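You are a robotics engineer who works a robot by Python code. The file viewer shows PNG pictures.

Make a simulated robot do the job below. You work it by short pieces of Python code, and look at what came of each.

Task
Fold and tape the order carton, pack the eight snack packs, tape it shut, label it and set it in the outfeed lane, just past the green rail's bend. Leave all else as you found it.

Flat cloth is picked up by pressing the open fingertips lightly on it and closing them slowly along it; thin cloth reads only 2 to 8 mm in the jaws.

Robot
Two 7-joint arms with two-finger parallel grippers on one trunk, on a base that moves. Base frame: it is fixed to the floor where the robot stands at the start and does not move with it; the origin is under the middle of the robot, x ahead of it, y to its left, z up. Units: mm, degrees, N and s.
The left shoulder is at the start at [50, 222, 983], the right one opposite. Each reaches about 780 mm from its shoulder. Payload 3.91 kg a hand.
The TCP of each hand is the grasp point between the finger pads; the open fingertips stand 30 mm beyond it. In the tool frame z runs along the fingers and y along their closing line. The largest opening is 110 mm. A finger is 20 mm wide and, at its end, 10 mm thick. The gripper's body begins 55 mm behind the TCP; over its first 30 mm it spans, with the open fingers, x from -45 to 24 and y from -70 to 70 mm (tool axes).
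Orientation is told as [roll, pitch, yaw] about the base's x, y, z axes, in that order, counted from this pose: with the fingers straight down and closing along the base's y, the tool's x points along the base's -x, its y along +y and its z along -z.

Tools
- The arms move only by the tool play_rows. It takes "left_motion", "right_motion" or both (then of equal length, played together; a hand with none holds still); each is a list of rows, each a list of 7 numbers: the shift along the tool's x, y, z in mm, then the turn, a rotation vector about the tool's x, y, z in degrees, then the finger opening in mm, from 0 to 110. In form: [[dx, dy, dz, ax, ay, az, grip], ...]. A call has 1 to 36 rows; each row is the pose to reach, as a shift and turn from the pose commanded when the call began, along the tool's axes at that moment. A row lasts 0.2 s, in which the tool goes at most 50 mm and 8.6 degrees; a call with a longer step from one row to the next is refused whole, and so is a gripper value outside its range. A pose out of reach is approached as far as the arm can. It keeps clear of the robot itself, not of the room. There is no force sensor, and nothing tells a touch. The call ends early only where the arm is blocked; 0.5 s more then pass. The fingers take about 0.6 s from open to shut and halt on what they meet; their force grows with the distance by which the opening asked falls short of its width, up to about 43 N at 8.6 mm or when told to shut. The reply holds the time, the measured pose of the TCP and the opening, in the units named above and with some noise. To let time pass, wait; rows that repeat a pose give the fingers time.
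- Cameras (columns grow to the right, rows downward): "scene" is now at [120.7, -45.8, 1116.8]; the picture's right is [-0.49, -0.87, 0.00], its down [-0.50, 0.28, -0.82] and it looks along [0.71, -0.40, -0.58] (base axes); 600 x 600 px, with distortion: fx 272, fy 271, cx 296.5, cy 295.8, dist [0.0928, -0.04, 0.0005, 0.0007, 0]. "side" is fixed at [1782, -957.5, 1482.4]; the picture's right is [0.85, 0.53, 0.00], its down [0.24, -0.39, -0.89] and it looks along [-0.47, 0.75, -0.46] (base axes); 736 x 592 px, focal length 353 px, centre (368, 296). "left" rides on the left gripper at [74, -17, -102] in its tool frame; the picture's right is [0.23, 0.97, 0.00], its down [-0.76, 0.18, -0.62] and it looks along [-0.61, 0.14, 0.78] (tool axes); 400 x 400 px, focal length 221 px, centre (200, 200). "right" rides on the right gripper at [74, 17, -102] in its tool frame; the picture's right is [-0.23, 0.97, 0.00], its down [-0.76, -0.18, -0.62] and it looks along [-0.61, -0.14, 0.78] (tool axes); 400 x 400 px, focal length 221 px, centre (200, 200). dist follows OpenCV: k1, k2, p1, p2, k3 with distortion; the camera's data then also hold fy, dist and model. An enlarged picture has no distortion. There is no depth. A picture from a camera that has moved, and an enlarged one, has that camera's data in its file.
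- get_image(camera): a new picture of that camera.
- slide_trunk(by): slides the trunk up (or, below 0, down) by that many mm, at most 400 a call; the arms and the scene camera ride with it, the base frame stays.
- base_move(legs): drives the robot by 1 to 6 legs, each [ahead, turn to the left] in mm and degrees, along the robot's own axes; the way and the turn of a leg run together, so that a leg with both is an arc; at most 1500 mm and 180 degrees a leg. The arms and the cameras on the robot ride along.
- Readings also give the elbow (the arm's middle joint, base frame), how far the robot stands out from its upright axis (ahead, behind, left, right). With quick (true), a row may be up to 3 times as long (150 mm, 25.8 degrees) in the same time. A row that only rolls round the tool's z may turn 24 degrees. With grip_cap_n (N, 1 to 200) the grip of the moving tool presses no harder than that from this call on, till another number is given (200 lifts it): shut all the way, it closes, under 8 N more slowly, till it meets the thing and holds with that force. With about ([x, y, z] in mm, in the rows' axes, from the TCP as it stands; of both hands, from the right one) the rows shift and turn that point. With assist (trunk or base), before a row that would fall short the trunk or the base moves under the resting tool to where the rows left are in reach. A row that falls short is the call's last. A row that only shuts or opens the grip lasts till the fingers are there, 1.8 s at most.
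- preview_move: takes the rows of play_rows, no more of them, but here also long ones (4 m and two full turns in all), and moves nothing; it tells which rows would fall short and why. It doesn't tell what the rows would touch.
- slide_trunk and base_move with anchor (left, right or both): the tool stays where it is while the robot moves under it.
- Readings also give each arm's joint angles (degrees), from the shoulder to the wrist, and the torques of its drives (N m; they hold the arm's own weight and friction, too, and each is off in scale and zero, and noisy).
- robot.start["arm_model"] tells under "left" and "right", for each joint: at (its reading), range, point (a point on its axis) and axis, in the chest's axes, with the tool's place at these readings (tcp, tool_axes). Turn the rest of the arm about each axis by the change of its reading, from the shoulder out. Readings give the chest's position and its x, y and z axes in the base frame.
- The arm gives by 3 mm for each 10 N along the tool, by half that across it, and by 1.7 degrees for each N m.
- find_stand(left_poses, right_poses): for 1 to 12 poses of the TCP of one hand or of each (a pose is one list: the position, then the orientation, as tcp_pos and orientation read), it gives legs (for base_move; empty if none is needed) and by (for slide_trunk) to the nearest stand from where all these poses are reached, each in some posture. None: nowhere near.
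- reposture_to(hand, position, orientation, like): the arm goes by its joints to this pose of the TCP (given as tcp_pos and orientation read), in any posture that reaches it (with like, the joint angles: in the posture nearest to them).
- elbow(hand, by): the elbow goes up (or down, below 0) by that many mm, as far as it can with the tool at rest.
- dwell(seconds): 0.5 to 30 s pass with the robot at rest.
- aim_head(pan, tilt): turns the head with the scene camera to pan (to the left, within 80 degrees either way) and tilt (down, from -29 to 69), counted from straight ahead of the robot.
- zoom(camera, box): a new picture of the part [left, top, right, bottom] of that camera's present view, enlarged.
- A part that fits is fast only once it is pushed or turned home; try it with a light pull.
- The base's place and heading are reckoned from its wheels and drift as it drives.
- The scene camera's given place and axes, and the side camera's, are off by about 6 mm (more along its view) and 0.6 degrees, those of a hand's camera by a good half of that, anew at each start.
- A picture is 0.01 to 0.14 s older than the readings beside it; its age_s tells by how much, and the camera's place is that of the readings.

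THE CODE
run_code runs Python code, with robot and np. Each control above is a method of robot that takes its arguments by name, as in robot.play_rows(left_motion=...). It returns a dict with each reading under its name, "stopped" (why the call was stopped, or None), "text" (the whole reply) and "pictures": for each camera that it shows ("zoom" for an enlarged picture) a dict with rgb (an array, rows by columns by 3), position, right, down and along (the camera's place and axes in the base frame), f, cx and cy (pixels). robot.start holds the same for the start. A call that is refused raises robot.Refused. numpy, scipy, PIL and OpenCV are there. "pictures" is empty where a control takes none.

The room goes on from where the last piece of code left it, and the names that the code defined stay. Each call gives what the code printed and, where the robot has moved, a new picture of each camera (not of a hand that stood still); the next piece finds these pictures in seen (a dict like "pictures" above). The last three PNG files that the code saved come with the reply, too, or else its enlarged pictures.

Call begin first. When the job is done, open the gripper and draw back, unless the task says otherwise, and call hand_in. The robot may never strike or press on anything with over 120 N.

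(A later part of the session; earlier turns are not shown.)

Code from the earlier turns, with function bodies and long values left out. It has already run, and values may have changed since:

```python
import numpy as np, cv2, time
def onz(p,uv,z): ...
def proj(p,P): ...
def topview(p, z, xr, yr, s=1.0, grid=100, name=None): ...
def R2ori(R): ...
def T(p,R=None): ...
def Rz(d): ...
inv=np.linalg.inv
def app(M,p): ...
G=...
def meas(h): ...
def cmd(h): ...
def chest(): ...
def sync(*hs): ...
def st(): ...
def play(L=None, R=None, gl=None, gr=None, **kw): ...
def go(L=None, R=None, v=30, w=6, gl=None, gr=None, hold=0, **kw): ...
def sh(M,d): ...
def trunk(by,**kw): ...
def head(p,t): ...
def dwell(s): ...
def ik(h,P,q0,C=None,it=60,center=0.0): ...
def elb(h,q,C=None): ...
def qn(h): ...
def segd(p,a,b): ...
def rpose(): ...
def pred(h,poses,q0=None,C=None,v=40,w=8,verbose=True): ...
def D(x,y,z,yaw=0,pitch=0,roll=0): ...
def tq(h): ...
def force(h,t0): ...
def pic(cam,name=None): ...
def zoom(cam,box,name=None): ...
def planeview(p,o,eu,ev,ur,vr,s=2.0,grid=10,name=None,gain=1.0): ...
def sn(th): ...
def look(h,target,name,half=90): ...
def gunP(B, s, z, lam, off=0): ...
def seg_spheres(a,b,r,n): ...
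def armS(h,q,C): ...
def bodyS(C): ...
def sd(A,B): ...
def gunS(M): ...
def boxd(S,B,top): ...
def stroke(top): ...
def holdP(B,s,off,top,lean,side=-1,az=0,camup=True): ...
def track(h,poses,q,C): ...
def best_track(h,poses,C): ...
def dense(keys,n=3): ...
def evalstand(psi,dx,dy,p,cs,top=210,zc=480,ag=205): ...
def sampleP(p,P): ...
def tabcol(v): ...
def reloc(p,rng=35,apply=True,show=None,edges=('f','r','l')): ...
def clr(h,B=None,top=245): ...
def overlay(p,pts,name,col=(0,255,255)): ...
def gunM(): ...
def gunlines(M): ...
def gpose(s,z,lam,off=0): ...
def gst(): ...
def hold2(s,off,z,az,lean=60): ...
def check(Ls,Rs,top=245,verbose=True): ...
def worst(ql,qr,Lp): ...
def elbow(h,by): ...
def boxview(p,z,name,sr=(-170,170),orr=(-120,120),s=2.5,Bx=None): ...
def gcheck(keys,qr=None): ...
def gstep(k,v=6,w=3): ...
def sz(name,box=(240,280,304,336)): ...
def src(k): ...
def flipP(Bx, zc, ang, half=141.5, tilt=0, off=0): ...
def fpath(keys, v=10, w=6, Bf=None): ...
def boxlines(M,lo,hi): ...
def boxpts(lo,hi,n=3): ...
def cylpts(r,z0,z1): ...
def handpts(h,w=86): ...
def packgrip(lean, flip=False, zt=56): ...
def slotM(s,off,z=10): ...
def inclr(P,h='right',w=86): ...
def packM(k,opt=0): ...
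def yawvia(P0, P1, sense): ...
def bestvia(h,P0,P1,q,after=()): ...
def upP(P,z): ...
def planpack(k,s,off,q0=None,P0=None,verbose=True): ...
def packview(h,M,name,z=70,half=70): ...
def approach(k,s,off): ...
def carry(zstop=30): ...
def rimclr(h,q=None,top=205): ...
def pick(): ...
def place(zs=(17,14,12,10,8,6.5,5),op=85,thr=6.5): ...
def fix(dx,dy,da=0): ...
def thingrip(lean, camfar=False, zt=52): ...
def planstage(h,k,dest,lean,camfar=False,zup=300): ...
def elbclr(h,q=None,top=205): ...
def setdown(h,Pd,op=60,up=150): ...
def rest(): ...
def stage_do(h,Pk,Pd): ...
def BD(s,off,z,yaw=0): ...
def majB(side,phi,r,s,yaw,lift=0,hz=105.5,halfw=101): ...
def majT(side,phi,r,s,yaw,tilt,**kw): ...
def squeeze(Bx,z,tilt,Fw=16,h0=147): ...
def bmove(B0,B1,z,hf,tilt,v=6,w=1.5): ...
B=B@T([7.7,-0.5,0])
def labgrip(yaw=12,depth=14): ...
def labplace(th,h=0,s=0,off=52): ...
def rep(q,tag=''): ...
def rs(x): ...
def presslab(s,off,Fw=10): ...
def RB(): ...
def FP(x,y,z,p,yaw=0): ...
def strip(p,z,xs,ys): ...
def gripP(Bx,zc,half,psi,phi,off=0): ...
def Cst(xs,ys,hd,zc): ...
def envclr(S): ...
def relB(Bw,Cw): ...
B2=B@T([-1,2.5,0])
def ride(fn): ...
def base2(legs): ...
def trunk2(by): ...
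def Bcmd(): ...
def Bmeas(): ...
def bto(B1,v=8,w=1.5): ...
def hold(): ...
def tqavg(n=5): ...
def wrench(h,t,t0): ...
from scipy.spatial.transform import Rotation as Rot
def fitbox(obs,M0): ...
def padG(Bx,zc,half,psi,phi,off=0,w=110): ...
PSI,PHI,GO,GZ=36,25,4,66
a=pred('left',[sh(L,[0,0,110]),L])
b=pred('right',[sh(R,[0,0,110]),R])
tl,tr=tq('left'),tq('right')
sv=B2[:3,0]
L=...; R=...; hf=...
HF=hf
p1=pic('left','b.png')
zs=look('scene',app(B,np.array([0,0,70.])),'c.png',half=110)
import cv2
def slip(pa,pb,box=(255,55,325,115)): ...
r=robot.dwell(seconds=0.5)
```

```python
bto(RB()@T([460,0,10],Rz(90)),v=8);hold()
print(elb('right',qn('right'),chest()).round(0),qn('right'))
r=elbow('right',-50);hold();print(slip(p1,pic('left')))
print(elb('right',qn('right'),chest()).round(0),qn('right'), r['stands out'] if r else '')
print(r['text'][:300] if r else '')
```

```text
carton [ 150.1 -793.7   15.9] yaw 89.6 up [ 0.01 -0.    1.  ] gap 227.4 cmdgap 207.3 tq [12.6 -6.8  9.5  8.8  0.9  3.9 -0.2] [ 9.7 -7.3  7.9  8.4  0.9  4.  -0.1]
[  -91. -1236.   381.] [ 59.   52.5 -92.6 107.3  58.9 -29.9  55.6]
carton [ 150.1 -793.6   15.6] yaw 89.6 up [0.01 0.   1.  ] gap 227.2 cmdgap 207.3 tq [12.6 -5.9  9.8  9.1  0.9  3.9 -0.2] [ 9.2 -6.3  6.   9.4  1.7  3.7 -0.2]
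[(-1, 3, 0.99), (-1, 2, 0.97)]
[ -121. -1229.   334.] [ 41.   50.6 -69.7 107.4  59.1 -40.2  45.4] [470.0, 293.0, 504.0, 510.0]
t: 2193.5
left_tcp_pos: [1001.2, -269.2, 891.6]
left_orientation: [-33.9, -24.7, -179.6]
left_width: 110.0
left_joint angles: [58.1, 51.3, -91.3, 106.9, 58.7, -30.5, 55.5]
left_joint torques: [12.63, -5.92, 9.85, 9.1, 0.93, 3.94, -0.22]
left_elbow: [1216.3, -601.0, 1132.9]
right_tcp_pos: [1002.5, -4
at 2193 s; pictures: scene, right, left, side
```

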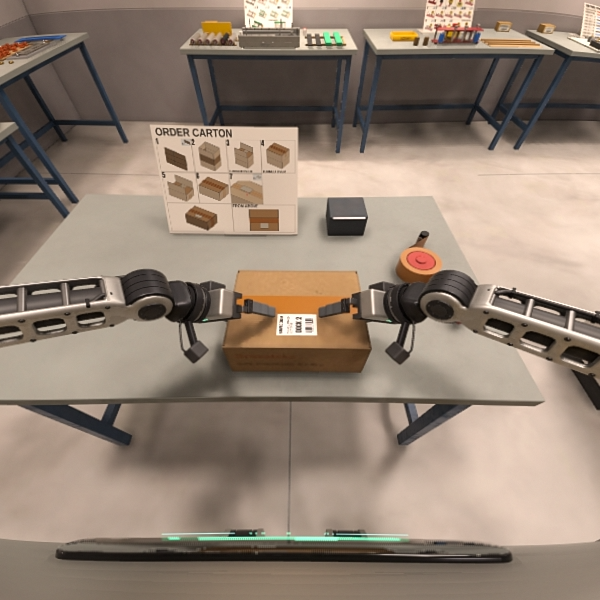

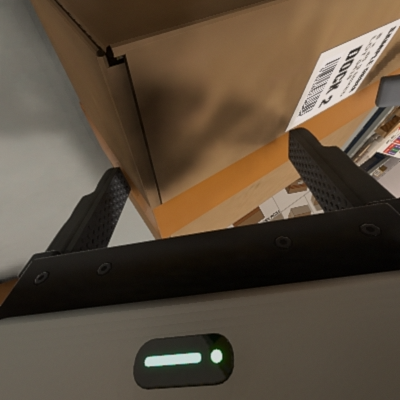

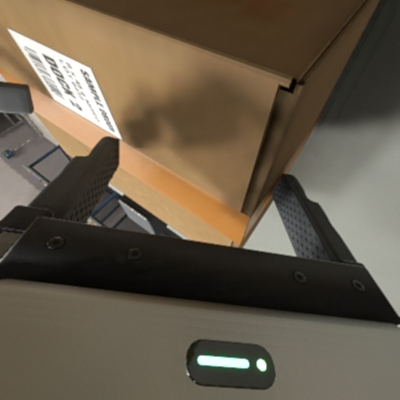

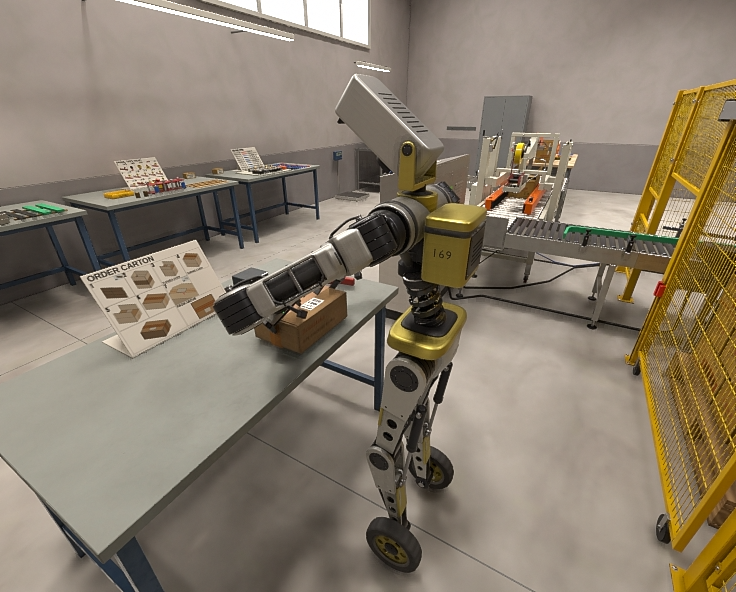

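```python
r=elbow('right',-110);hold();print(slip(p1,pic('left')))
print(elb('right',qn('right'),chest()).round(0),qn('right'), r['stands out'])
bto(RB()@T([480,0,90],Rz(90)),v=8);hold();print(slip(p1,pic('left')))
print(elb('right',qn('right'),chest()).round(0),qn('right'), G.r['stands out'])
ps=robot.get_image(camera='side')['pictures']['side']
for uv in [(663,541),(637,375),(629,363),(700,590)]:
    P_=onz(ps,uv,0);print('fence W x %.0f y %.0f'%(1180-P_[0],-925-P_[1]))
```

```text
carton [ 151.  -794.1   15.7] yaw 89.6 up [0.01 0.   1.  ] gap 228.7 cmdgap 207.3 tq [12.  -7.3  9.8  9.3  1.   4.  -0.2] [ 7.9 -5.9 -1.7  9.   3.8  2.3 -0.2]
[(0, 4, 0.98), (-2, 2, 0.97)]
[ -194. -1139.   222.] [ 10.2  26.9 -23.1 107.5  48.9 -68.5  20.7] [470.0, 293.0, 504.0, 419.0]
carton [ 171.1 -792.9   95.3] yaw 89.6 up [0. 0. 1.] gap 229.0 cmdgap 207.3 tq [13.4 -7.4 10.4  7.9  1.4  3.9 -0.1] [ 9.2 -6.  -1.   7.8  3.8  2.9 -0.2]
[(-1, 4, 0.93), (-1, 3, 0.96)]
[ -151. -1142.   239.] [ 20.1  27.4 -21.8 112.1  52.4 -79.7  28.1] [490.0, 293.0, 511.0, 421.0]
fence W x -1165 y -1240
fence W x -1124 y -2372
fence W x -1084 y -2490
fence W x -1259 y -1110
at 2198 s; pictures: scene, right, left, side
```

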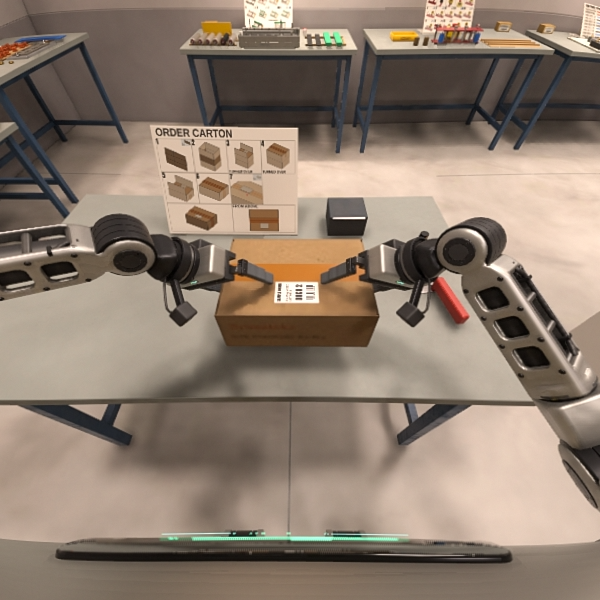

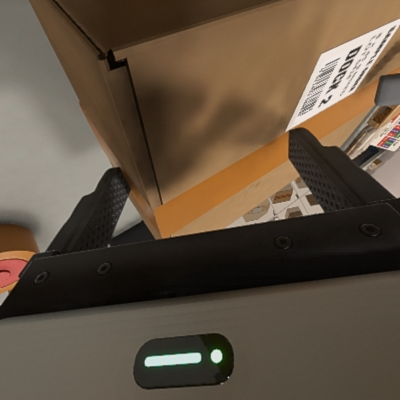

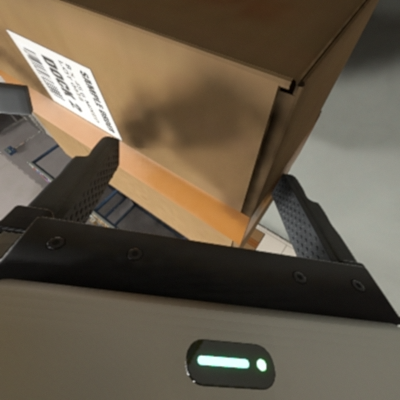

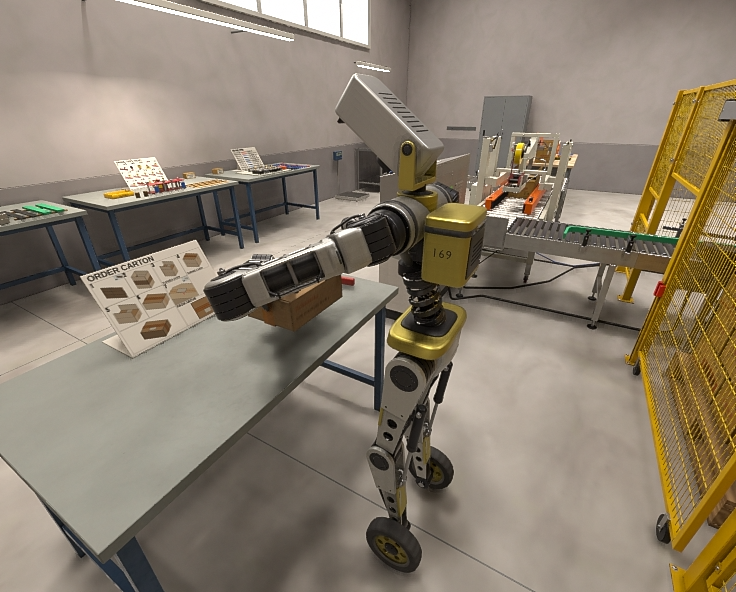

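```python
p2=pic('left')
x,y,hd=rpose()
base2([[-570-x,0]]);print(rpose(),slip(p2,pic('left')))
x,y,hd=rpose()
base2([[0,-91.5-hd]]);print(rpose(),slip(p2,pic('left')));hold()
head(0,30)
```

```text
(np.float64(-573.950050467058), np.float64(-788.152067529008), np.float64(-0.2329739462757066)) [(0, 0, 0.95), (0, 0, 0.99)]
(np.float64(-571.651289326129), np.float64(-788.4614171967868), np.float64(-89.63297394627571)) [(-1, 1, 0.85), (0, 1, 0.93)]
carton [ -571.3 -1270.1    95.8] yaw 0.1 up [ 0. -0.  1.] gap 227.3 cmdgap 207.3 tq [12.6 -6.3 10.5  8.5  1.3  4.  -0.2] [ 9.7 -6.5 -1.   8.1  3.6  2.8 -0.1]
at 2220 s; pictures: scene, right, left, side
```

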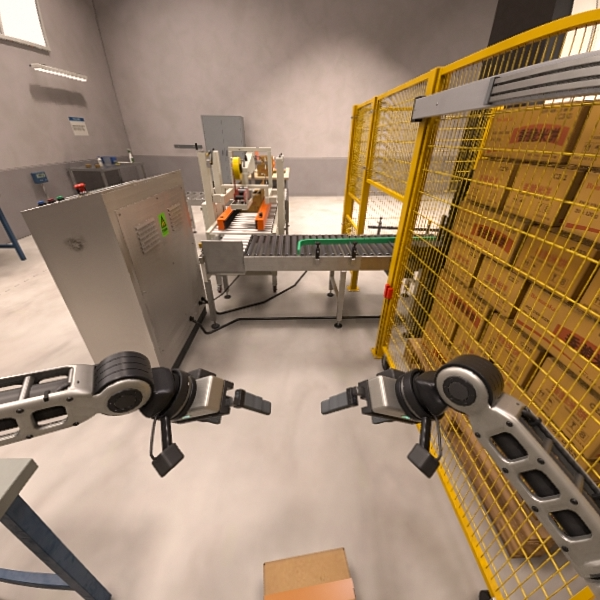

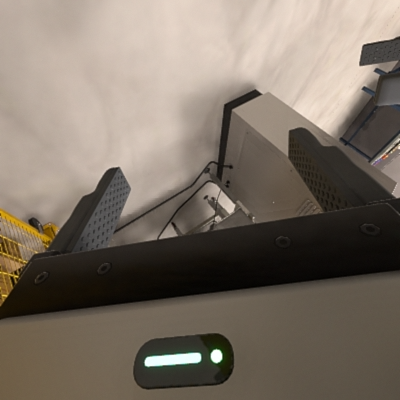

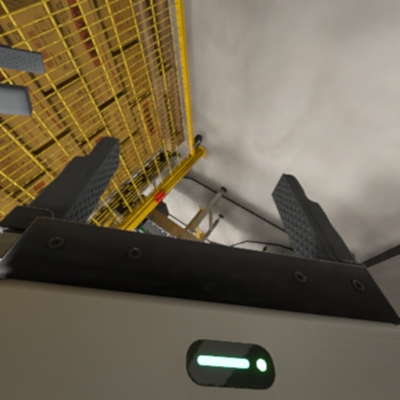

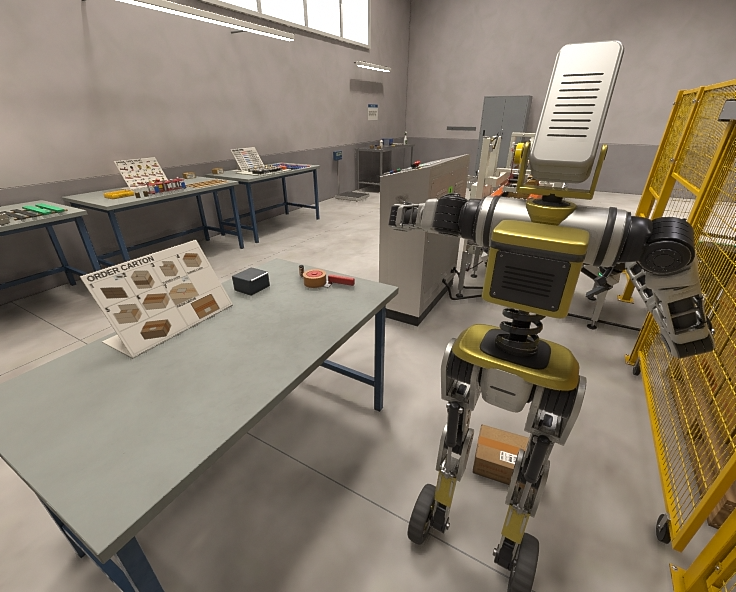

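```python
hold();st()
print(G.r['text'])
head(0,65)
p=pic('scene','a.png')
```

```text
carton [ -571.7 -1270.1    95.7] yaw 0.1 up [ 0. -0.  1.] gap 227.2 cmdgap 207.3 tq [11.2  2.9  7.7  2.6 -0.   0.7 -0.2] [ 8.2  3.2  3.   4.1  0.2  0.5 -0.1]
left pos [ -458.1 -1245.2   211. ] z [-0.55 -0.35 -0.75] y [ 0.83 -0.22 -0.51] w 109.9 err [ 7.1 -4.4  5. ] aerr [ 0.3 -1.9  1.2] q [ 67.  53. -87. 111.  70. -39.  53.]
right pos [ -685.3 -1245.1   213.1] z [ 0.55 -0.35 -0.76] y [0.83 0.23 0.5 ] w 109.6 err [-12.8  -2.9   7. ] aerr [ 0.1  2.2 -1.7] q [ 20.  28. -22. 112.  53. -80.  28.]
chest [-571.4 -789.3  482.6] hd -89.6 t 2220.4
t: 2220.4
left_tcp_pos: [1583.6, 298.7, 971.0]
left_orientation: [-33.9, -24.7, 90.9]
left_width: 109.9
left_joint angles: [67.0, 53.4, -87.3, 111.4, 69.8, -39.4, 52.8]
left_joint torques: [11.21, 2.88, 7.67, 2.56, -0.04, 0.68, -0.19]
left_elbow: [1244.5, 68.1, 1163.5]
right_tcp_pos: [1810.8, 299.5, 973.1]
right_orientation: [33.5, -24.9, 90.0]
right_width: 109.6
right_joint angles: [20.3, 27.6, -21.9, 112.0, 52.7, -79.6, 28.2]
right_joint torques: [8.22, 3.21, 2.95, 4.14, 0.25, 0.52, -0.1]
right_elbow: [2050.3, 6.5, 1001.0]
trunk travel left (down, up): [-485.0, -2.0]
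robot x, y, heading: [1699.1, -157.6, 90.6]
stands out: [490.0, 293.0, 511.0, 422.0]
chest position: [1698.7, -156.8, 1242.6]
chest axes: [[-0.0109, 0.9999, 0.0], [-0.9999, -0.0109, 0.0], [0.0, 0.0, 1.0]]
head pan, tilt: [0.0, 29.9]
at 2222 s; pictures: scene, side, a.png
```

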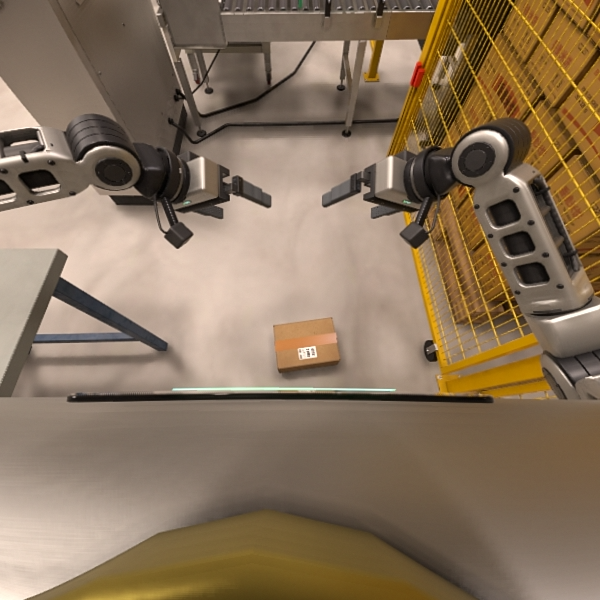

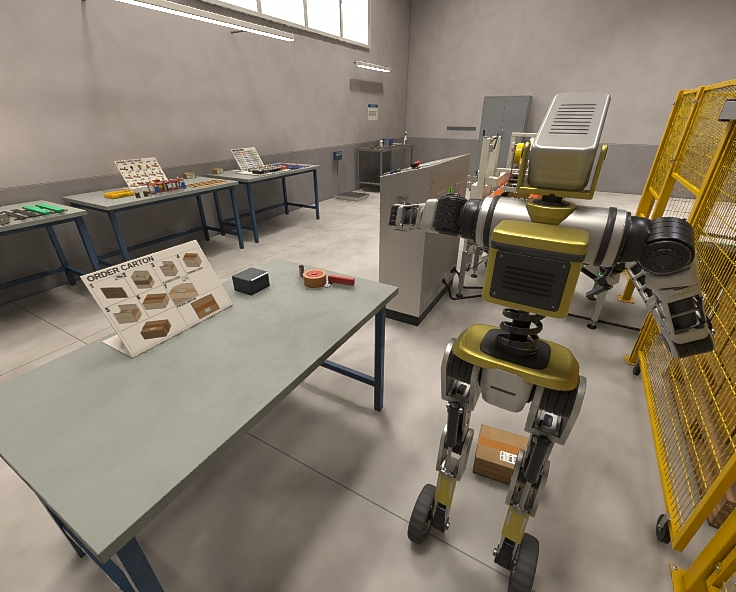

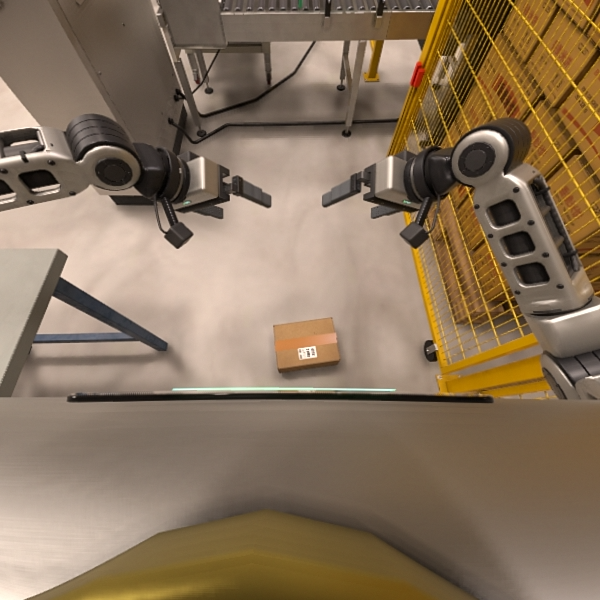

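```python
sync('left','right')
zs=zoom('scene',[257,295,357,395],'a.png')
topview(zs,-760+108,(-850,-350),(-1450,-1000),1.6,50,'b.png')
def toB(P):
    M=G.W@P;return [float(v) for v in list(M[:3,3])+list(R2ori(M[:3,:3]))]
print(toB(meas('left')),G.r['left_orientation'])
for ah in (300,360,420):
  for ph in (10,25,35):
    Bf=RB()@T([ah,0,-760],Rz(90));L,R=padG(Bf,70,142,36,ph,4)
    try:
        r=robot.find_stand(left_poses=[toB(L)],right_poses=[toB(R)]);print(ah,ph,r['text'][:300].replace('\n',' | '))
    except Exception as e: print(ah,ph,e)
```

```text
[1583.5, 298.69999999999993, 971.1, -33.90000000000001, -24.700000000000003, 90.90000000000002] [-33.9, -24.7, 90.9]
300 10 legs: None | by: None
300 25 legs: None | by: None
300 35 legs: None | by: None
360 10 legs: None | by: None
360 25 legs: None | by: None
360 35 legs: None | by: None
420 10 legs: None | by: None
420 25 legs: None | by: None
420 35 legs: None | by: None
at 2222 s; pictures: scene, side, a.png, b.png
```

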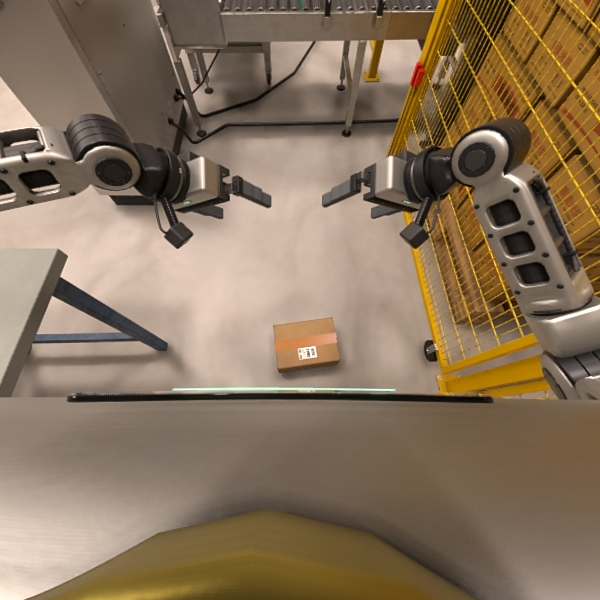

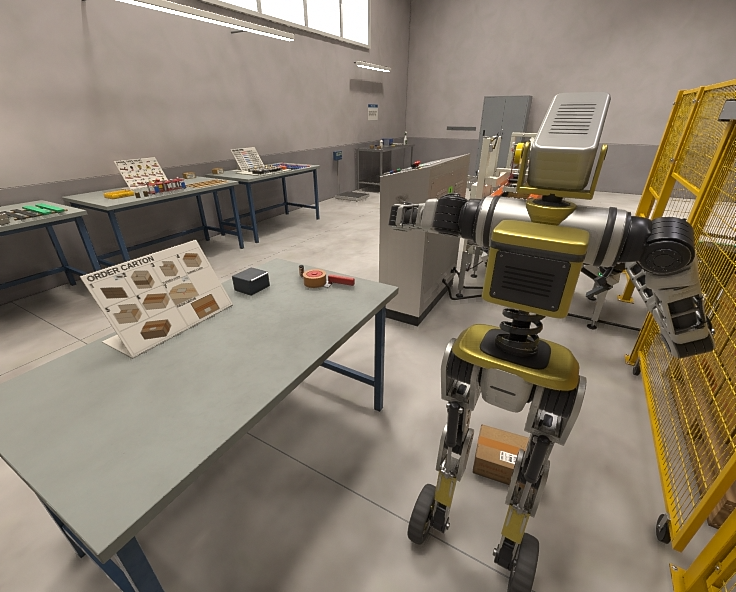

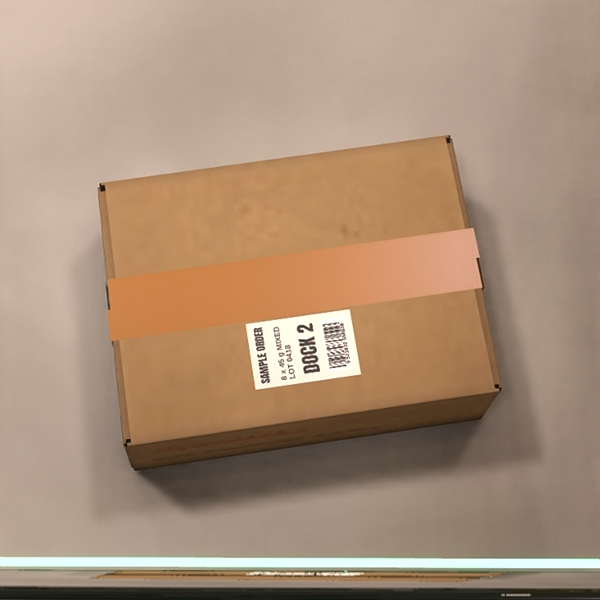

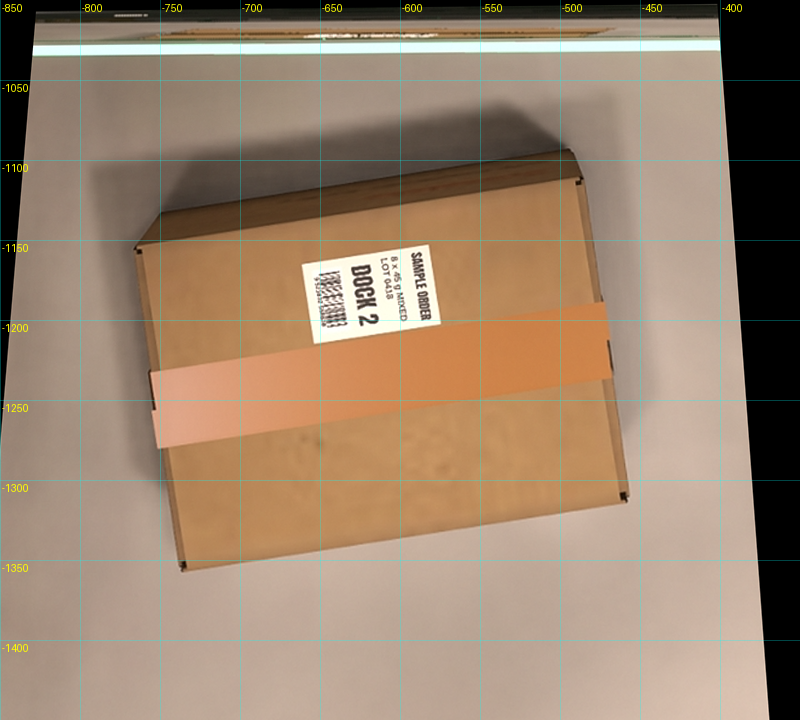

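```python
G.BF=T([-612,-1233,-760],Rz(8.7))
def fs(L=None,R=None):
    kw={}
    if L is not None: kw['left_poses']=[toB(P) for P in (L if isinstance(L,list) else [L])]
    if R is not None: kw['right_poses']=[toB(P) for P in (R if isinstance(R,list) else [R])]
    r=robot.find_stand(**kw);return r.get('legs'),r.get('by')
R0=RB()
for z in (20,60,100,150,200):
    print('single down z',z,fs(L=R0@D(400,220,z-760,0)))
for z in (60,100,140,180):
  for lat in (110,160,220,300):
    print('both down z',z,'lat',lat,fs(L=R0@D(400,lat,z-760,0),R=R0@D(400,-lat,z-760,0)))
```

```text
Traceback (most recent call last):
  File "code271", line 9, in <module>
    print('single down z',z,fs(L=R0@D(400,220,z-760,0)))
                                    ~^^^^^^^^^^^^^^^^^
  File "code23", line 1, in D
    def D(x,y,z,yaw=0,pitch=0,roll=0): return T([x,y,z],ori2R([roll,pitch,yaw]))
                                                        ~~~~~^^^^^^^^^^^^^^^^^^
ValueError: matmul: Input operand 1 has a mismatch in its core dimension 0, with gufunc signature (n?,k),(k,m?)->(n?,m?) (size 4 is different from 3)
at 2222 s; pictures: none, as the robot has not moved
```

```python
R0=np.diag([-1.,1,-1])
print(toB(meas('left')),G.r['left_orientation'])
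RBn=RB()
for z in (20,60,100,150,200):
    print('single down z',z,fs(L=RBn@D(400,220,z-760,0)))
for z in (60,100,140,180):
  for lat in (110,160,220,300):
    print('both down z',z,'lat',lat,fs(L=RBn@D(400,lat,z-760,0),R=RBn@D(400,-lat,z-760,0)))
```

```text
[1583.5, 298.69999999999993, 971.1, -33.90000000000001, -24.700000000000003, 90.90000000000002] [-33.9, -24.7, 90.9]
single down z 20 (None, None)
single down z 60 (None, None)
single down z 100 (None, None)
single down z 150 ([[0.0, -90.0], [-75.0, 0.0], [0.0, 30.0]], -400.0)
single down z 200 ([[0.0, -30.0]], -400.0)
both down z 60 lat 110 (None, None)
both down z 60 lat 160 (None, None)
both down z 60 lat 220 (None, None)
both down z 60 lat 300 (None, None)
both down z 100 lat 110 (None, None)
both down z 100 lat 160 (None, None)
both down z 100 lat 220 (None, None)
both down z 100 lat 300 (None, None)
both down z 140 lat 110 (None, None)
both down z 140 lat 160 (None, None)
both down z 140 lat 220 (None, None)
both down z 140 lat 300 (None, None)
both down z 180 lat 110 (None, None)
both down z 180 lat 160 (None, None)
both down z 180 lat 220 (None, None)
both down z 180 lat 300 (None, None)
at 2222 s; pictures: scene, side
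```

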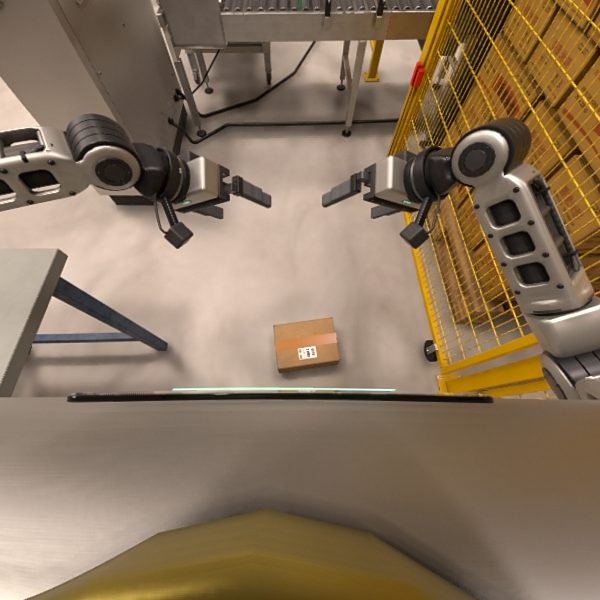

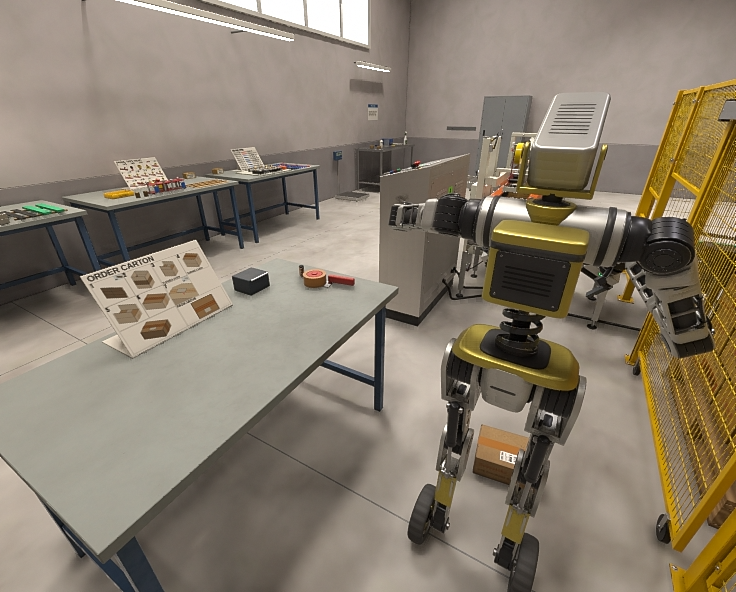

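```python
r=elbow('left',-150);print(r['stands out']);sync('left','right')
r=trunk(-250);print(G.r['stands out'],G.r['trunk travel left (down, up)'],chest()[:3,3].round(0))
r=trunk(-235);print(G.r['stands out'],G.r['trunk travel left (down, up)'],chest()[:3,3].round(0),chest()[:3,:3].round(3))
sync('left','right');st()
p=pic('scene','a.png')
sz('b.png',(400,330,640,592))
```

```text
[489.0, 293.0, 450.0, 422.0]
[489.0, 293.0, 448.0, 421.0] [-235.0, 248.0] [-571. -788.  235.]
[489.0, 293.0, 448.0, 422.0] [0.0, 482.0] [-571. -789.   -0.] [[ 0.01  1.    0.  ]
 [-1.    0.01  0.  ]
 [ 0.    0.    1.  ]]
left pos [ -457.6 -1244.7  -269.1] z [-0.55 -0.36 -0.75] y [ 0.83 -0.22 -0.51] w 109.9 err [0. 0. 0.] aerr [0. 0. 0.] q [ 24.  33. -29. 112.  56. -74.  33.]
right pos [ -685.4 -1243.6  -269.8] z [ 0.55 -0.35 -0.76] y [0.83 0.23 0.5 ] w 109.6 err [0. 0. 0.] aerr [0. 0. 0.] q [ 20.  28. -22. 112.  53. -80.  28.]
chest [-571.1 -788.7   -0.1] hd -89.6 t 2230.6
at 2231 s; pictures: scene, right, left, side, a.png, b.png
```

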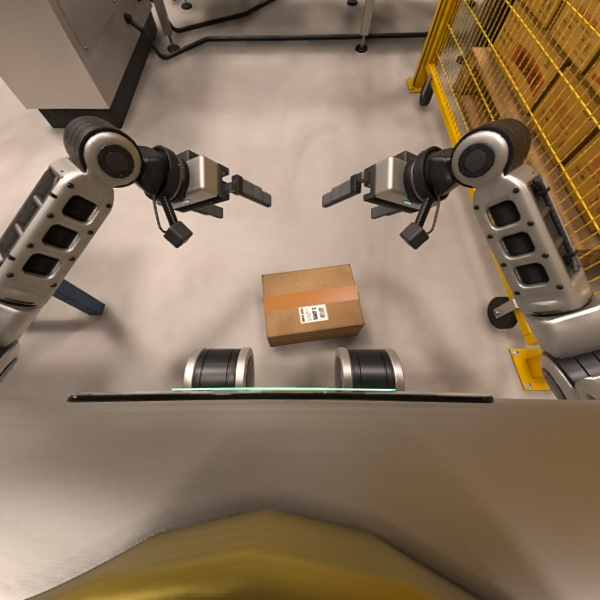

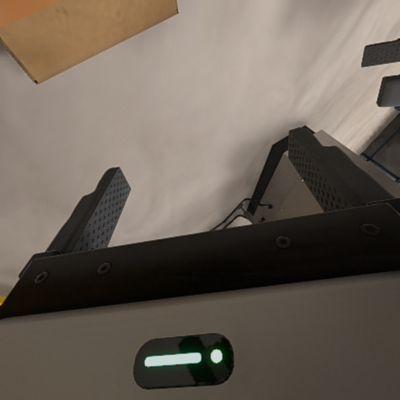

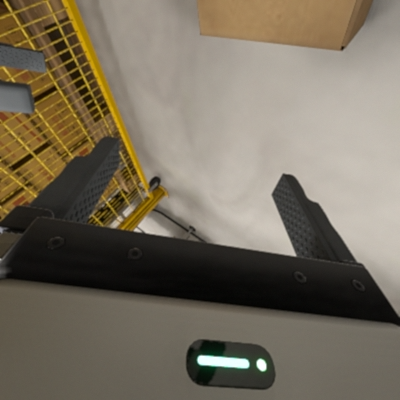

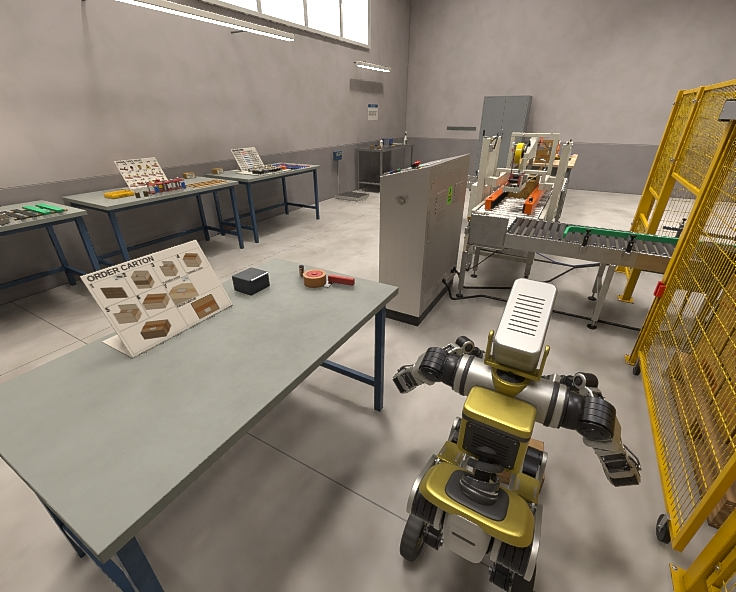

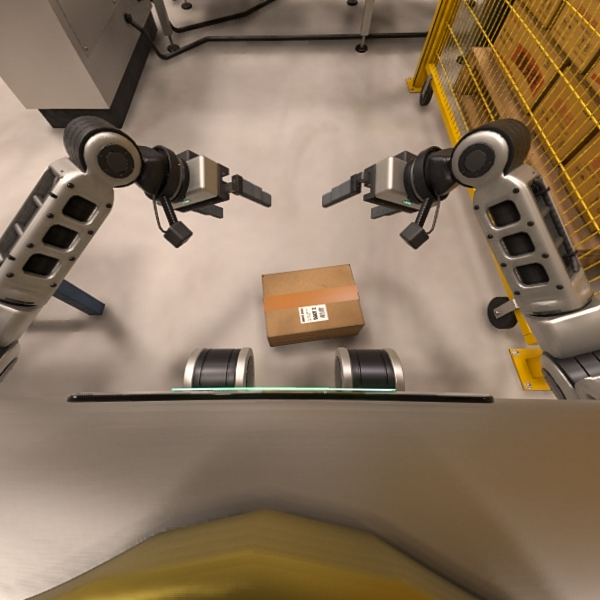

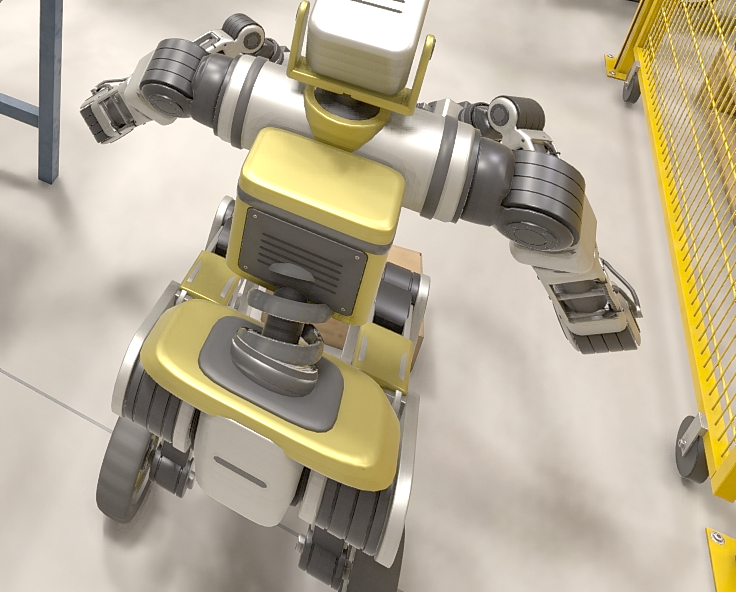

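```python
C=chest();RBn=RB()
print(np.round(inv(RBn)@np.append(p['position'],1)))
for z in (200,250,300,350): print(z,[app(inv(RBn),onz(p,uv,z-760)).round(0) for uv in [(187,365),(220,348),(253,365)]])
def rows(h,poses,g=110):
    c=cmd(h);out=[]
    for P in poses:
        d=inv(c)@P;out.append([float(v) for v in list(d[:3,3])+list(np.degrees(Rot.from_matrix(d[:3,:3]).as_rotvec()))]+[g])
    return out
for ah in (360,390,420,450):
  for psi,zc in ((26,82),(33,72)):
    for ph in (22,30,38):
        Bf=RBn@T([ah,0,-760],Rz(90));L,R=padG(Bf,zc,138,psi,ph,4)
        ql,dl,al=ik('left',L,np.array([20,10,-40,50,40,-20,20.]),C)
        S=np.array(armS('left',ql,C));loc=np.array([app(inv(RBn),s[:3]) for s in S])
        kn=min(segd(l_,np.array([230,85,-470.]),np.array([230,205,-470.]))-62-s[3] for l_,s in zip(loc,S))
        print(ah,psi,zc,ph,'err %.1f'%max(dl,al),ql.round(0),'knee %.0f'%kn)
```

```text
[103.  -4.  97.   1.]
200 [array([ 230.,  255., -560.]), array([ 270.,  184., -560.]), array([ 229.,  101., -560.])]
250 [array([ 220.,  235., -510.]), array([ 257.,  170., -510.]), array([ 219.,   93., -510.])]
300 [array([ 211.,  216., -460.]), array([ 244.,  155., -460.]), array([ 210.,   85., -460.])]
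350 [array([ 201.,  196., -410.]), array([ 232.,  141., -410.]), array([ 200.,   77., -410.])]
360 26 82 22 err 0.0 [  6.  20. -50.  62.  46. -22.  11.] knee -77
360 26 82 30 err 0.0 [  3.  19. -50.  61.  40. -12.  13.] knee -98
360 26 82 38 err 0.0 [  0.  18. -49.  58.  32.  -1.  13.] knee -85
360 33 72 22 err 0.0 [ 12.  22. -60.  55.  90. -16. -23.] knee -70
360 33 72 30 err 0.0 [  26.   25. -101.   54.   75.   13.   19.] knee -82
360 33 72 38 err 0.0 [ 18.  23. -89.  50.  64.  18.  16.] knee -73
390 26 82 22 err 0.0 [ 12.  18. -52.  55.  54. -22.   6.] knee -58
390 26 82 30 err 0.0 [  9.  18. -53.  56.  49. -11.   7.] knee -83
390 26 82 38 err 0.0 [  7.  18. -55.  53.  42.   0.  10.] knee -95
390 33 72 22 err 0.0 [ 15.  18. -55.  48.  93. -21. -30.] knee -57
390 33 72 30 err 0.0 [  9.  17. -49.  48. 105. -16. -53.] knee -80
390 33 72 38 err 0.0 [  25.   20. -100.   44.   67.   20.   23.] knee -83
420 26 82 22 err 0.0 [ 18.  16. -55.  48.  64. -21.  -1.] knee -34
420 26 82 30 err 0.0 [ 16.  17. -59.  49.  64. -10.  -2.] knee -61
420 26 82 38 err 0.0 [ 16.  17. -67.  46.  56.   3.   7.] knee -86
420 33 72 22 err 0.0 [ 19.  14. -51.  38.  97. -25. -37.] knee -34
420 33 72 30 err 0.0 [ 14.  13. -45.  39. 106. -20. -57.] knee -61
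420 33 72 38 err 0.0 [  30.   16. -108.   36.   65.   23.   35.] knee -69
450 26 82 22 err 0.0 [ 23.  11. -56.  37.  76. -22. -13.] knee -10
450 26 82 30 err 0.0 [ 22.  14. -64.  40.  89. -10. -23.] knee -33
450 26 82 38 err 0.0 [ 27.  15. -90.  38.  70.  10.  15.] knee -53
450 33 72 22 err 0.0 [ 25.   7. -45.  22. 101. -30. -50.] knee -12
450 33 72 30 err 0.0 [ 20.   7. -39.  26. 108. -25. -66.] knee -36
450 33 72 38 err 0.0 [ 17.   3. -22.  22. 112. -28. -91.] knee -57
at 2231 s; pictures: none, as the robot has not moved
```

```python
for ah in (420,450,470):
  for psi,zc,ph in ((26,82,12),(26,82,20),(26,82,28),(20,86,20)):
        Bf=RBn@T([ah,0,-760],Rz(90));L,R=padG(Bf,zc,160,psi,ph,4);L2,R2=padG(Bf,zc,132,psi,ph,4)
        ql,dl,al=ik('left',L2,np.array([20,10,-40,50,40,-20,20.]),C)
        r=robot.preview_move(left_motion=rows('left',[upP(L,-500),L,L2]),right_motion=rows('right',[upP(R,-500),R,R2]))
        print(ah,psi,zc,ph,'err %.1f'%max(dl,al),ql.round(0),'|',r['text'][:400].replace('\n',' | '))
```

```text
420 26 82 12 err 0.0 [ 23.  12. -54.  41.  67. -33.  -1.] | every row is in reach
420 26 82 20 err 0.0 [ 19.  14. -55.  47.  63. -24.   0.] | left hand would fall short: row 3 (row 3: the arm would meet the robot's body; short by 15.0 mm and 0.0 degrees; no clear posture reaches the last pose from here; with assist the robot looks for a place from which the rows are in reach) | right hand would fall short: row 3 (row 3: the arm would meet the robot's body; short by 19.0 mm and 0.0 degrees; no clear posture reaches the last pose from here;
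420 26 82 28 err 0.0 [ 16.  16. -57.  49.  61. -13.  -0.] | left hand would fall short: row 1, 2, 3 (row 1: the arm would meet the robot's body; short by 26.0 mm and 1.0 degrees; no clear posture reaches the last pose from here; with assist the robot looks for a place from which the rows are in reach) | right hand would fall short: row 1, 2, 3 (row 1: the arm would meet the robot's body; short by 15.0 mm and 0.0 degrees; no clear posture reaches the last pos
420 20 86 20 err 0.0 [ 16.  11. -47.  49.  39. -28.  16.] | left hand would fall short: row 3 (row 3: the arm would meet the robot's body; short by 28.0 mm and 0.0 degrees; no clear posture reaches the last pose from here; with assist the robot looks for a place from which the rows are in reach) | right hand would fall short: row 3 (row 3: the arm would meet the robot's body; short by 28.0 mm and 0.0 degrees; no clear posture reaches the last pose from here;
450 26 82 12 err 0.0 [ 30.   5. -52.  25.  77. -33. -14.] | every row is in reach
450 26 82 20 err 0.0 [ 24.  10. -55.  35.  75. -24. -11.] | every row is in reach
450 26 82 28 err 0.0 [ 22.  12. -61.  39.  81. -13. -17.] | every row is in reach
450 20 86 20 err 0.0 [ 23.   8. -51.  39.  49. -26.   9.] | every row is in reach
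470 26 82 12 err 5.1 [ 36.  -2. -39.   8.  76. -34. -29.] | left hand would fall short: row 2, 3 (row 2: the arm is stretched; short by 11.0 mm and 0.0 degrees; no clear posture reaches the last pose from here; with assist the robot looks for a place from which the rows are in reach) | right hand would fall short: row 2, 3 (row 2: the arm is stretched; short by 11.0 mm and 0.0 degrees; no clear posture reaches the last pose from here; with assist the robot l
470 26 82 20 err 0.0 [ 29.   5. -52.  24.  84. -25. -25.] | left hand would fall short: row 3 (row 3: the arm would meet the robot's body; short by 9.0 mm and 0.0 degrees; no clear posture reaches the last pose from here; with assist the robot looks for a place from which the rows are in reach) | right hand would fall short: row 3 (row 3: the arm would meet the robot's body; short by 9.0 mm and 0.0 degrees; no clear posture reaches the last pose from here; w
470 26 82 28 err 0.0 [ 25.   8. -56.  30.  92. -16. -32.] | every row is in reach
470 20 86 20 err 0.0 [ 28.   5. -53.  29.  59. -24.   1.] | every row is in reach
at 2231 s; pictures: scene, side
```

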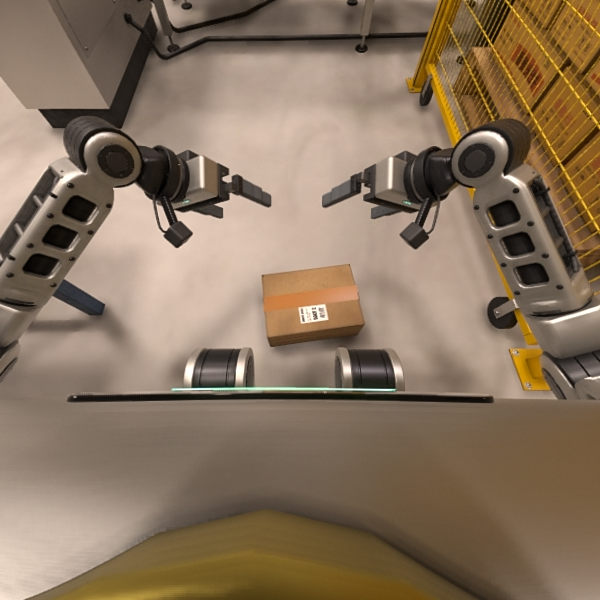

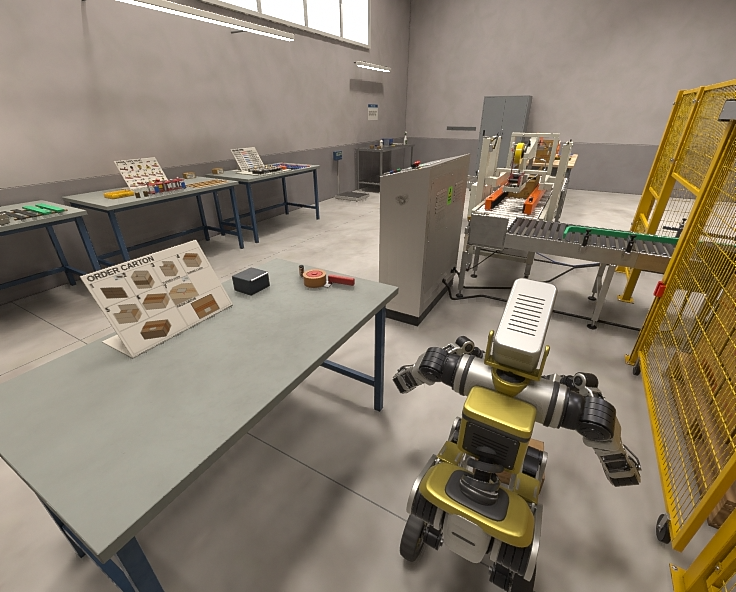

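```python
head(-10,47); sync('left','right')
p=pic('scene');zs=look('scene',app(G.BF,np.array([0,0,80.])),'a.png',half=70)
boxview(zs,108.5-760,'b.png',Bx=G.BF) if False else None
planeview(zs,app(G.BF,np.array([0,0,108.5])),-G.BF[:3,0],-G.BF[:3,1],(-170,170),(-120,120),2.5,20,'b.png')
for psi,zc,ph in ((26,82,14),(26,82,20),(26,82,26),(22,85,20)):
    L,R=padG(G.BF,zc,160,psi,ph,4);L2,R2=padG(G.BF,zc,130,psi,ph,4)
    Bu=RB()@T([500,0,-560],Rz(90));L3,R3=padG(Bu,zc,130,psi,ph,4)
    r=robot.preview_move(left_motion=rows('left',[sh(L,[0,-60,200]),L,L2,L3]),right_motion=rows('right',[sh(R,[0,-60,200]),R,R2,R3]))
    print(psi,zc,ph,r['text'][:700].replace('\n',' | '))
```

```text
26 82 14 left hand would fall short: row 2, 3 (row 2: the arm would meet the robot's body; short by 8.0 mm and 0.0 degrees; another posture of the arm reaches the last pose; with assist the robot looks for a place from which the rows are in reach) | right hand would fall short: row 2, 3 (row 2: the arm is stretched; short by 8.0 mm and 0.0 degrees; another posture of the arm reaches the last pose; with assist the robot looks for a place from which the rows are in reach)
26 82 20 left hand would fall short: row 2, 3 (row 2: the arm would meet the robot's body; short by 50.0 mm and 0.0 degrees; another posture of the arm reaches the last pose; with assist the robot looks for a place from which the rows are in reach)
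26 82 26 left hand would fall short: row 2, 3, 4 (row 2: the arm would meet the robot's body; short by 94.0 mm and 0.0 degrees; another posture of the arm reaches the last pose; with assist the robot looks for a place from which the rows are in reach)
22 85 20 left hand would fall short: row 2, 3, 4 (row 2: the arm would meet the robot's body; short by 57.0 mm and 0.0 degrees; another posture of the arm reaches the last pose; with assist the robot looks for a place from which the rows are in reach)
at 2232 s; pictures: scene, side, a.png, b.png
```

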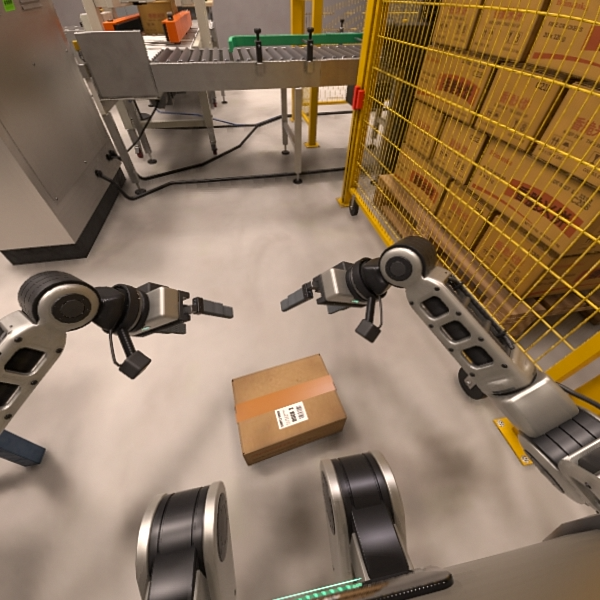

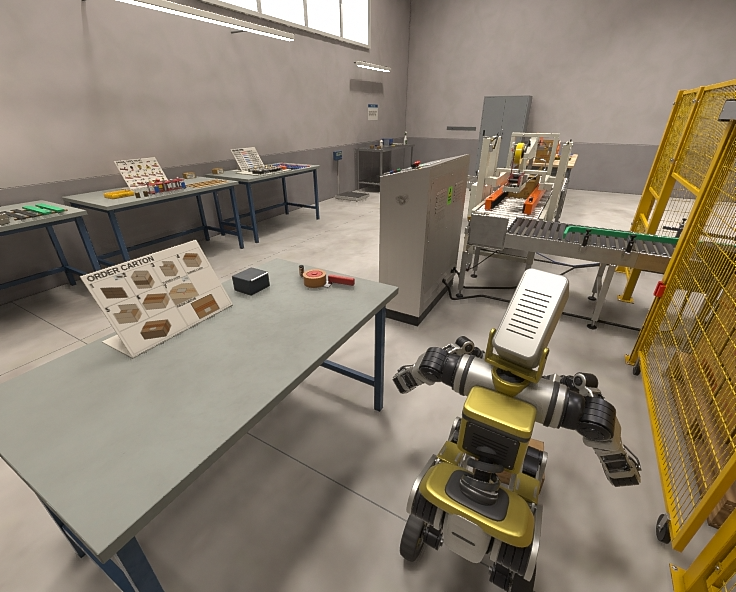

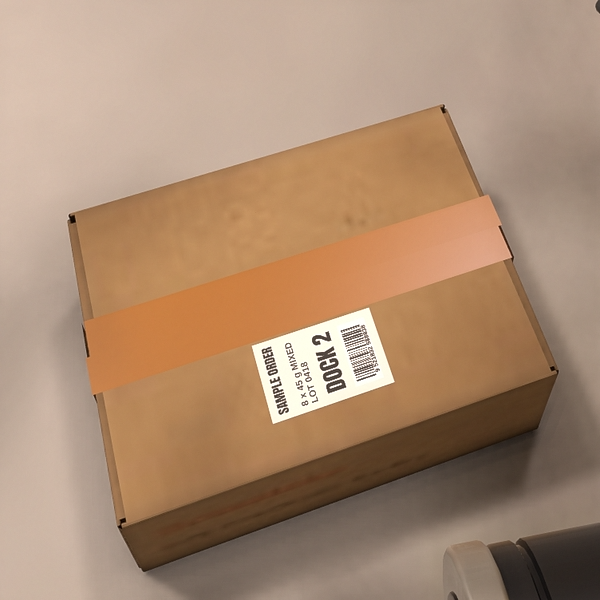

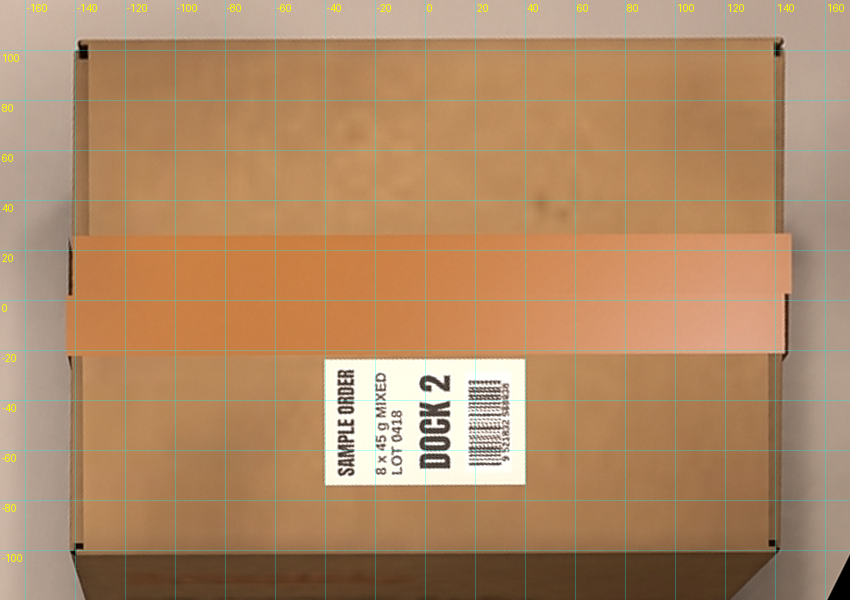

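```python
G.BF=G.BF@T([-0.7,-1.5,0])
RBn=RB()
def prevgrip(Bf,psi,zc,ph,full=False):
    L,R=padG(Bf,zc,160,psi,ph,4);L2,R2=padG(Bf,zc,130,psi,ph,4)
    f=RBn[:3,0]
    Bu=sh(Bf,f*25+[0,0,40]);L3,R3=padG(Bu,zc,130,psi,ph,4)
    Bu=sh(Bf,f*70+[0,0,200]);L4,R4=padG(Bu,zc,130,psi,ph,4)
    r=robot.preview_move(left_motion=rows('left',[sh(L,f*70+[0,0,200]),L,L2,L3,L4]),right_motion=rows('right',[sh(R,f*70+[0,0,200]),R,R2,R3,R4]))
    t=r['text']
    import re
    return t if full else re.sub(r'; (another|no clear)[^)]*','',t).replace('\n',' | ')
for lat,yaw in ((0,0),(-50,0),(-105,0),(-70,4)):
  for ah in (445,460):
    for psi,zc,ph in ((26,82,18),(26,82,24)):
        print(lat,yaw,ah,ph,prevgrip(RBn@T([ah,lat,-760],Rz(90+yaw)),psi,zc,ph))
```

```text
0 0 445 18 every row is in reach
0 0 445 24 every row is in reach
0 0 460 18 every row is in reach
0 0 460 24 every row is in reach
-50 0 445 18 left hand would fall short: row 3 (row 3: the arm would meet the robot's body; short by 10.0 mm and 0.0 degrees)
-50 0 445 24 left hand would fall short: row 3 (row 3: the arm would meet the robot's body; short by 20.0 mm and 0.0 degrees)
-50 0 460 18 left hand would fall short: row 3 (row 3: the arm would meet the robot's body; short by 30.0 mm and 0.0 degrees)
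-50 0 460 24 left hand would fall short: row 3 (row 3: the arm would meet the robot's body; short by 19.0 mm and 0.0 degrees)
-105 0 445 18 left hand would fall short: row 2, 3 (row 2: the arm would meet the robot's body; short by 22.0 mm and 0.0 degrees)
-105 0 445 24 left hand would fall short: row 2, 3 (row 2: the arm would meet the robot's body; short by 32.0 mm and 0.0 degrees)
-105 0 460 18 left hand would fall short: row 2, 3 (row 2: the arm would meet the robot's body; short by 32.0 mm and 0.0 degrees)
-105 0 460 24 left hand would fall short: row 2, 3 (row 2: the arm would meet the robot's body; short by 32.0 mm and 0.0 degrees)
-70 4 445 18 left hand would fall short: row 2, 3 (row 2: the arm would meet the robot's body; short by 9.0 mm and 0.0 degrees)
-70 4 445 24 left hand would fall short: row 2, 3 (row 2: the arm would meet the robot's body; short by 53.0 mm and 0.0 degrees)
-70 4 460 18 left hand would fall short: row 3 (row 3: the arm would meet the robot's body; short by 30.0 mm and 0.0 degrees)
-70 4 460 24 left hand would fall short: row 3 (row 3: the arm would meet the robot's body; short by 30.0 mm and 0.0 degrees)
at 2232 s; pictures: scene, side
```

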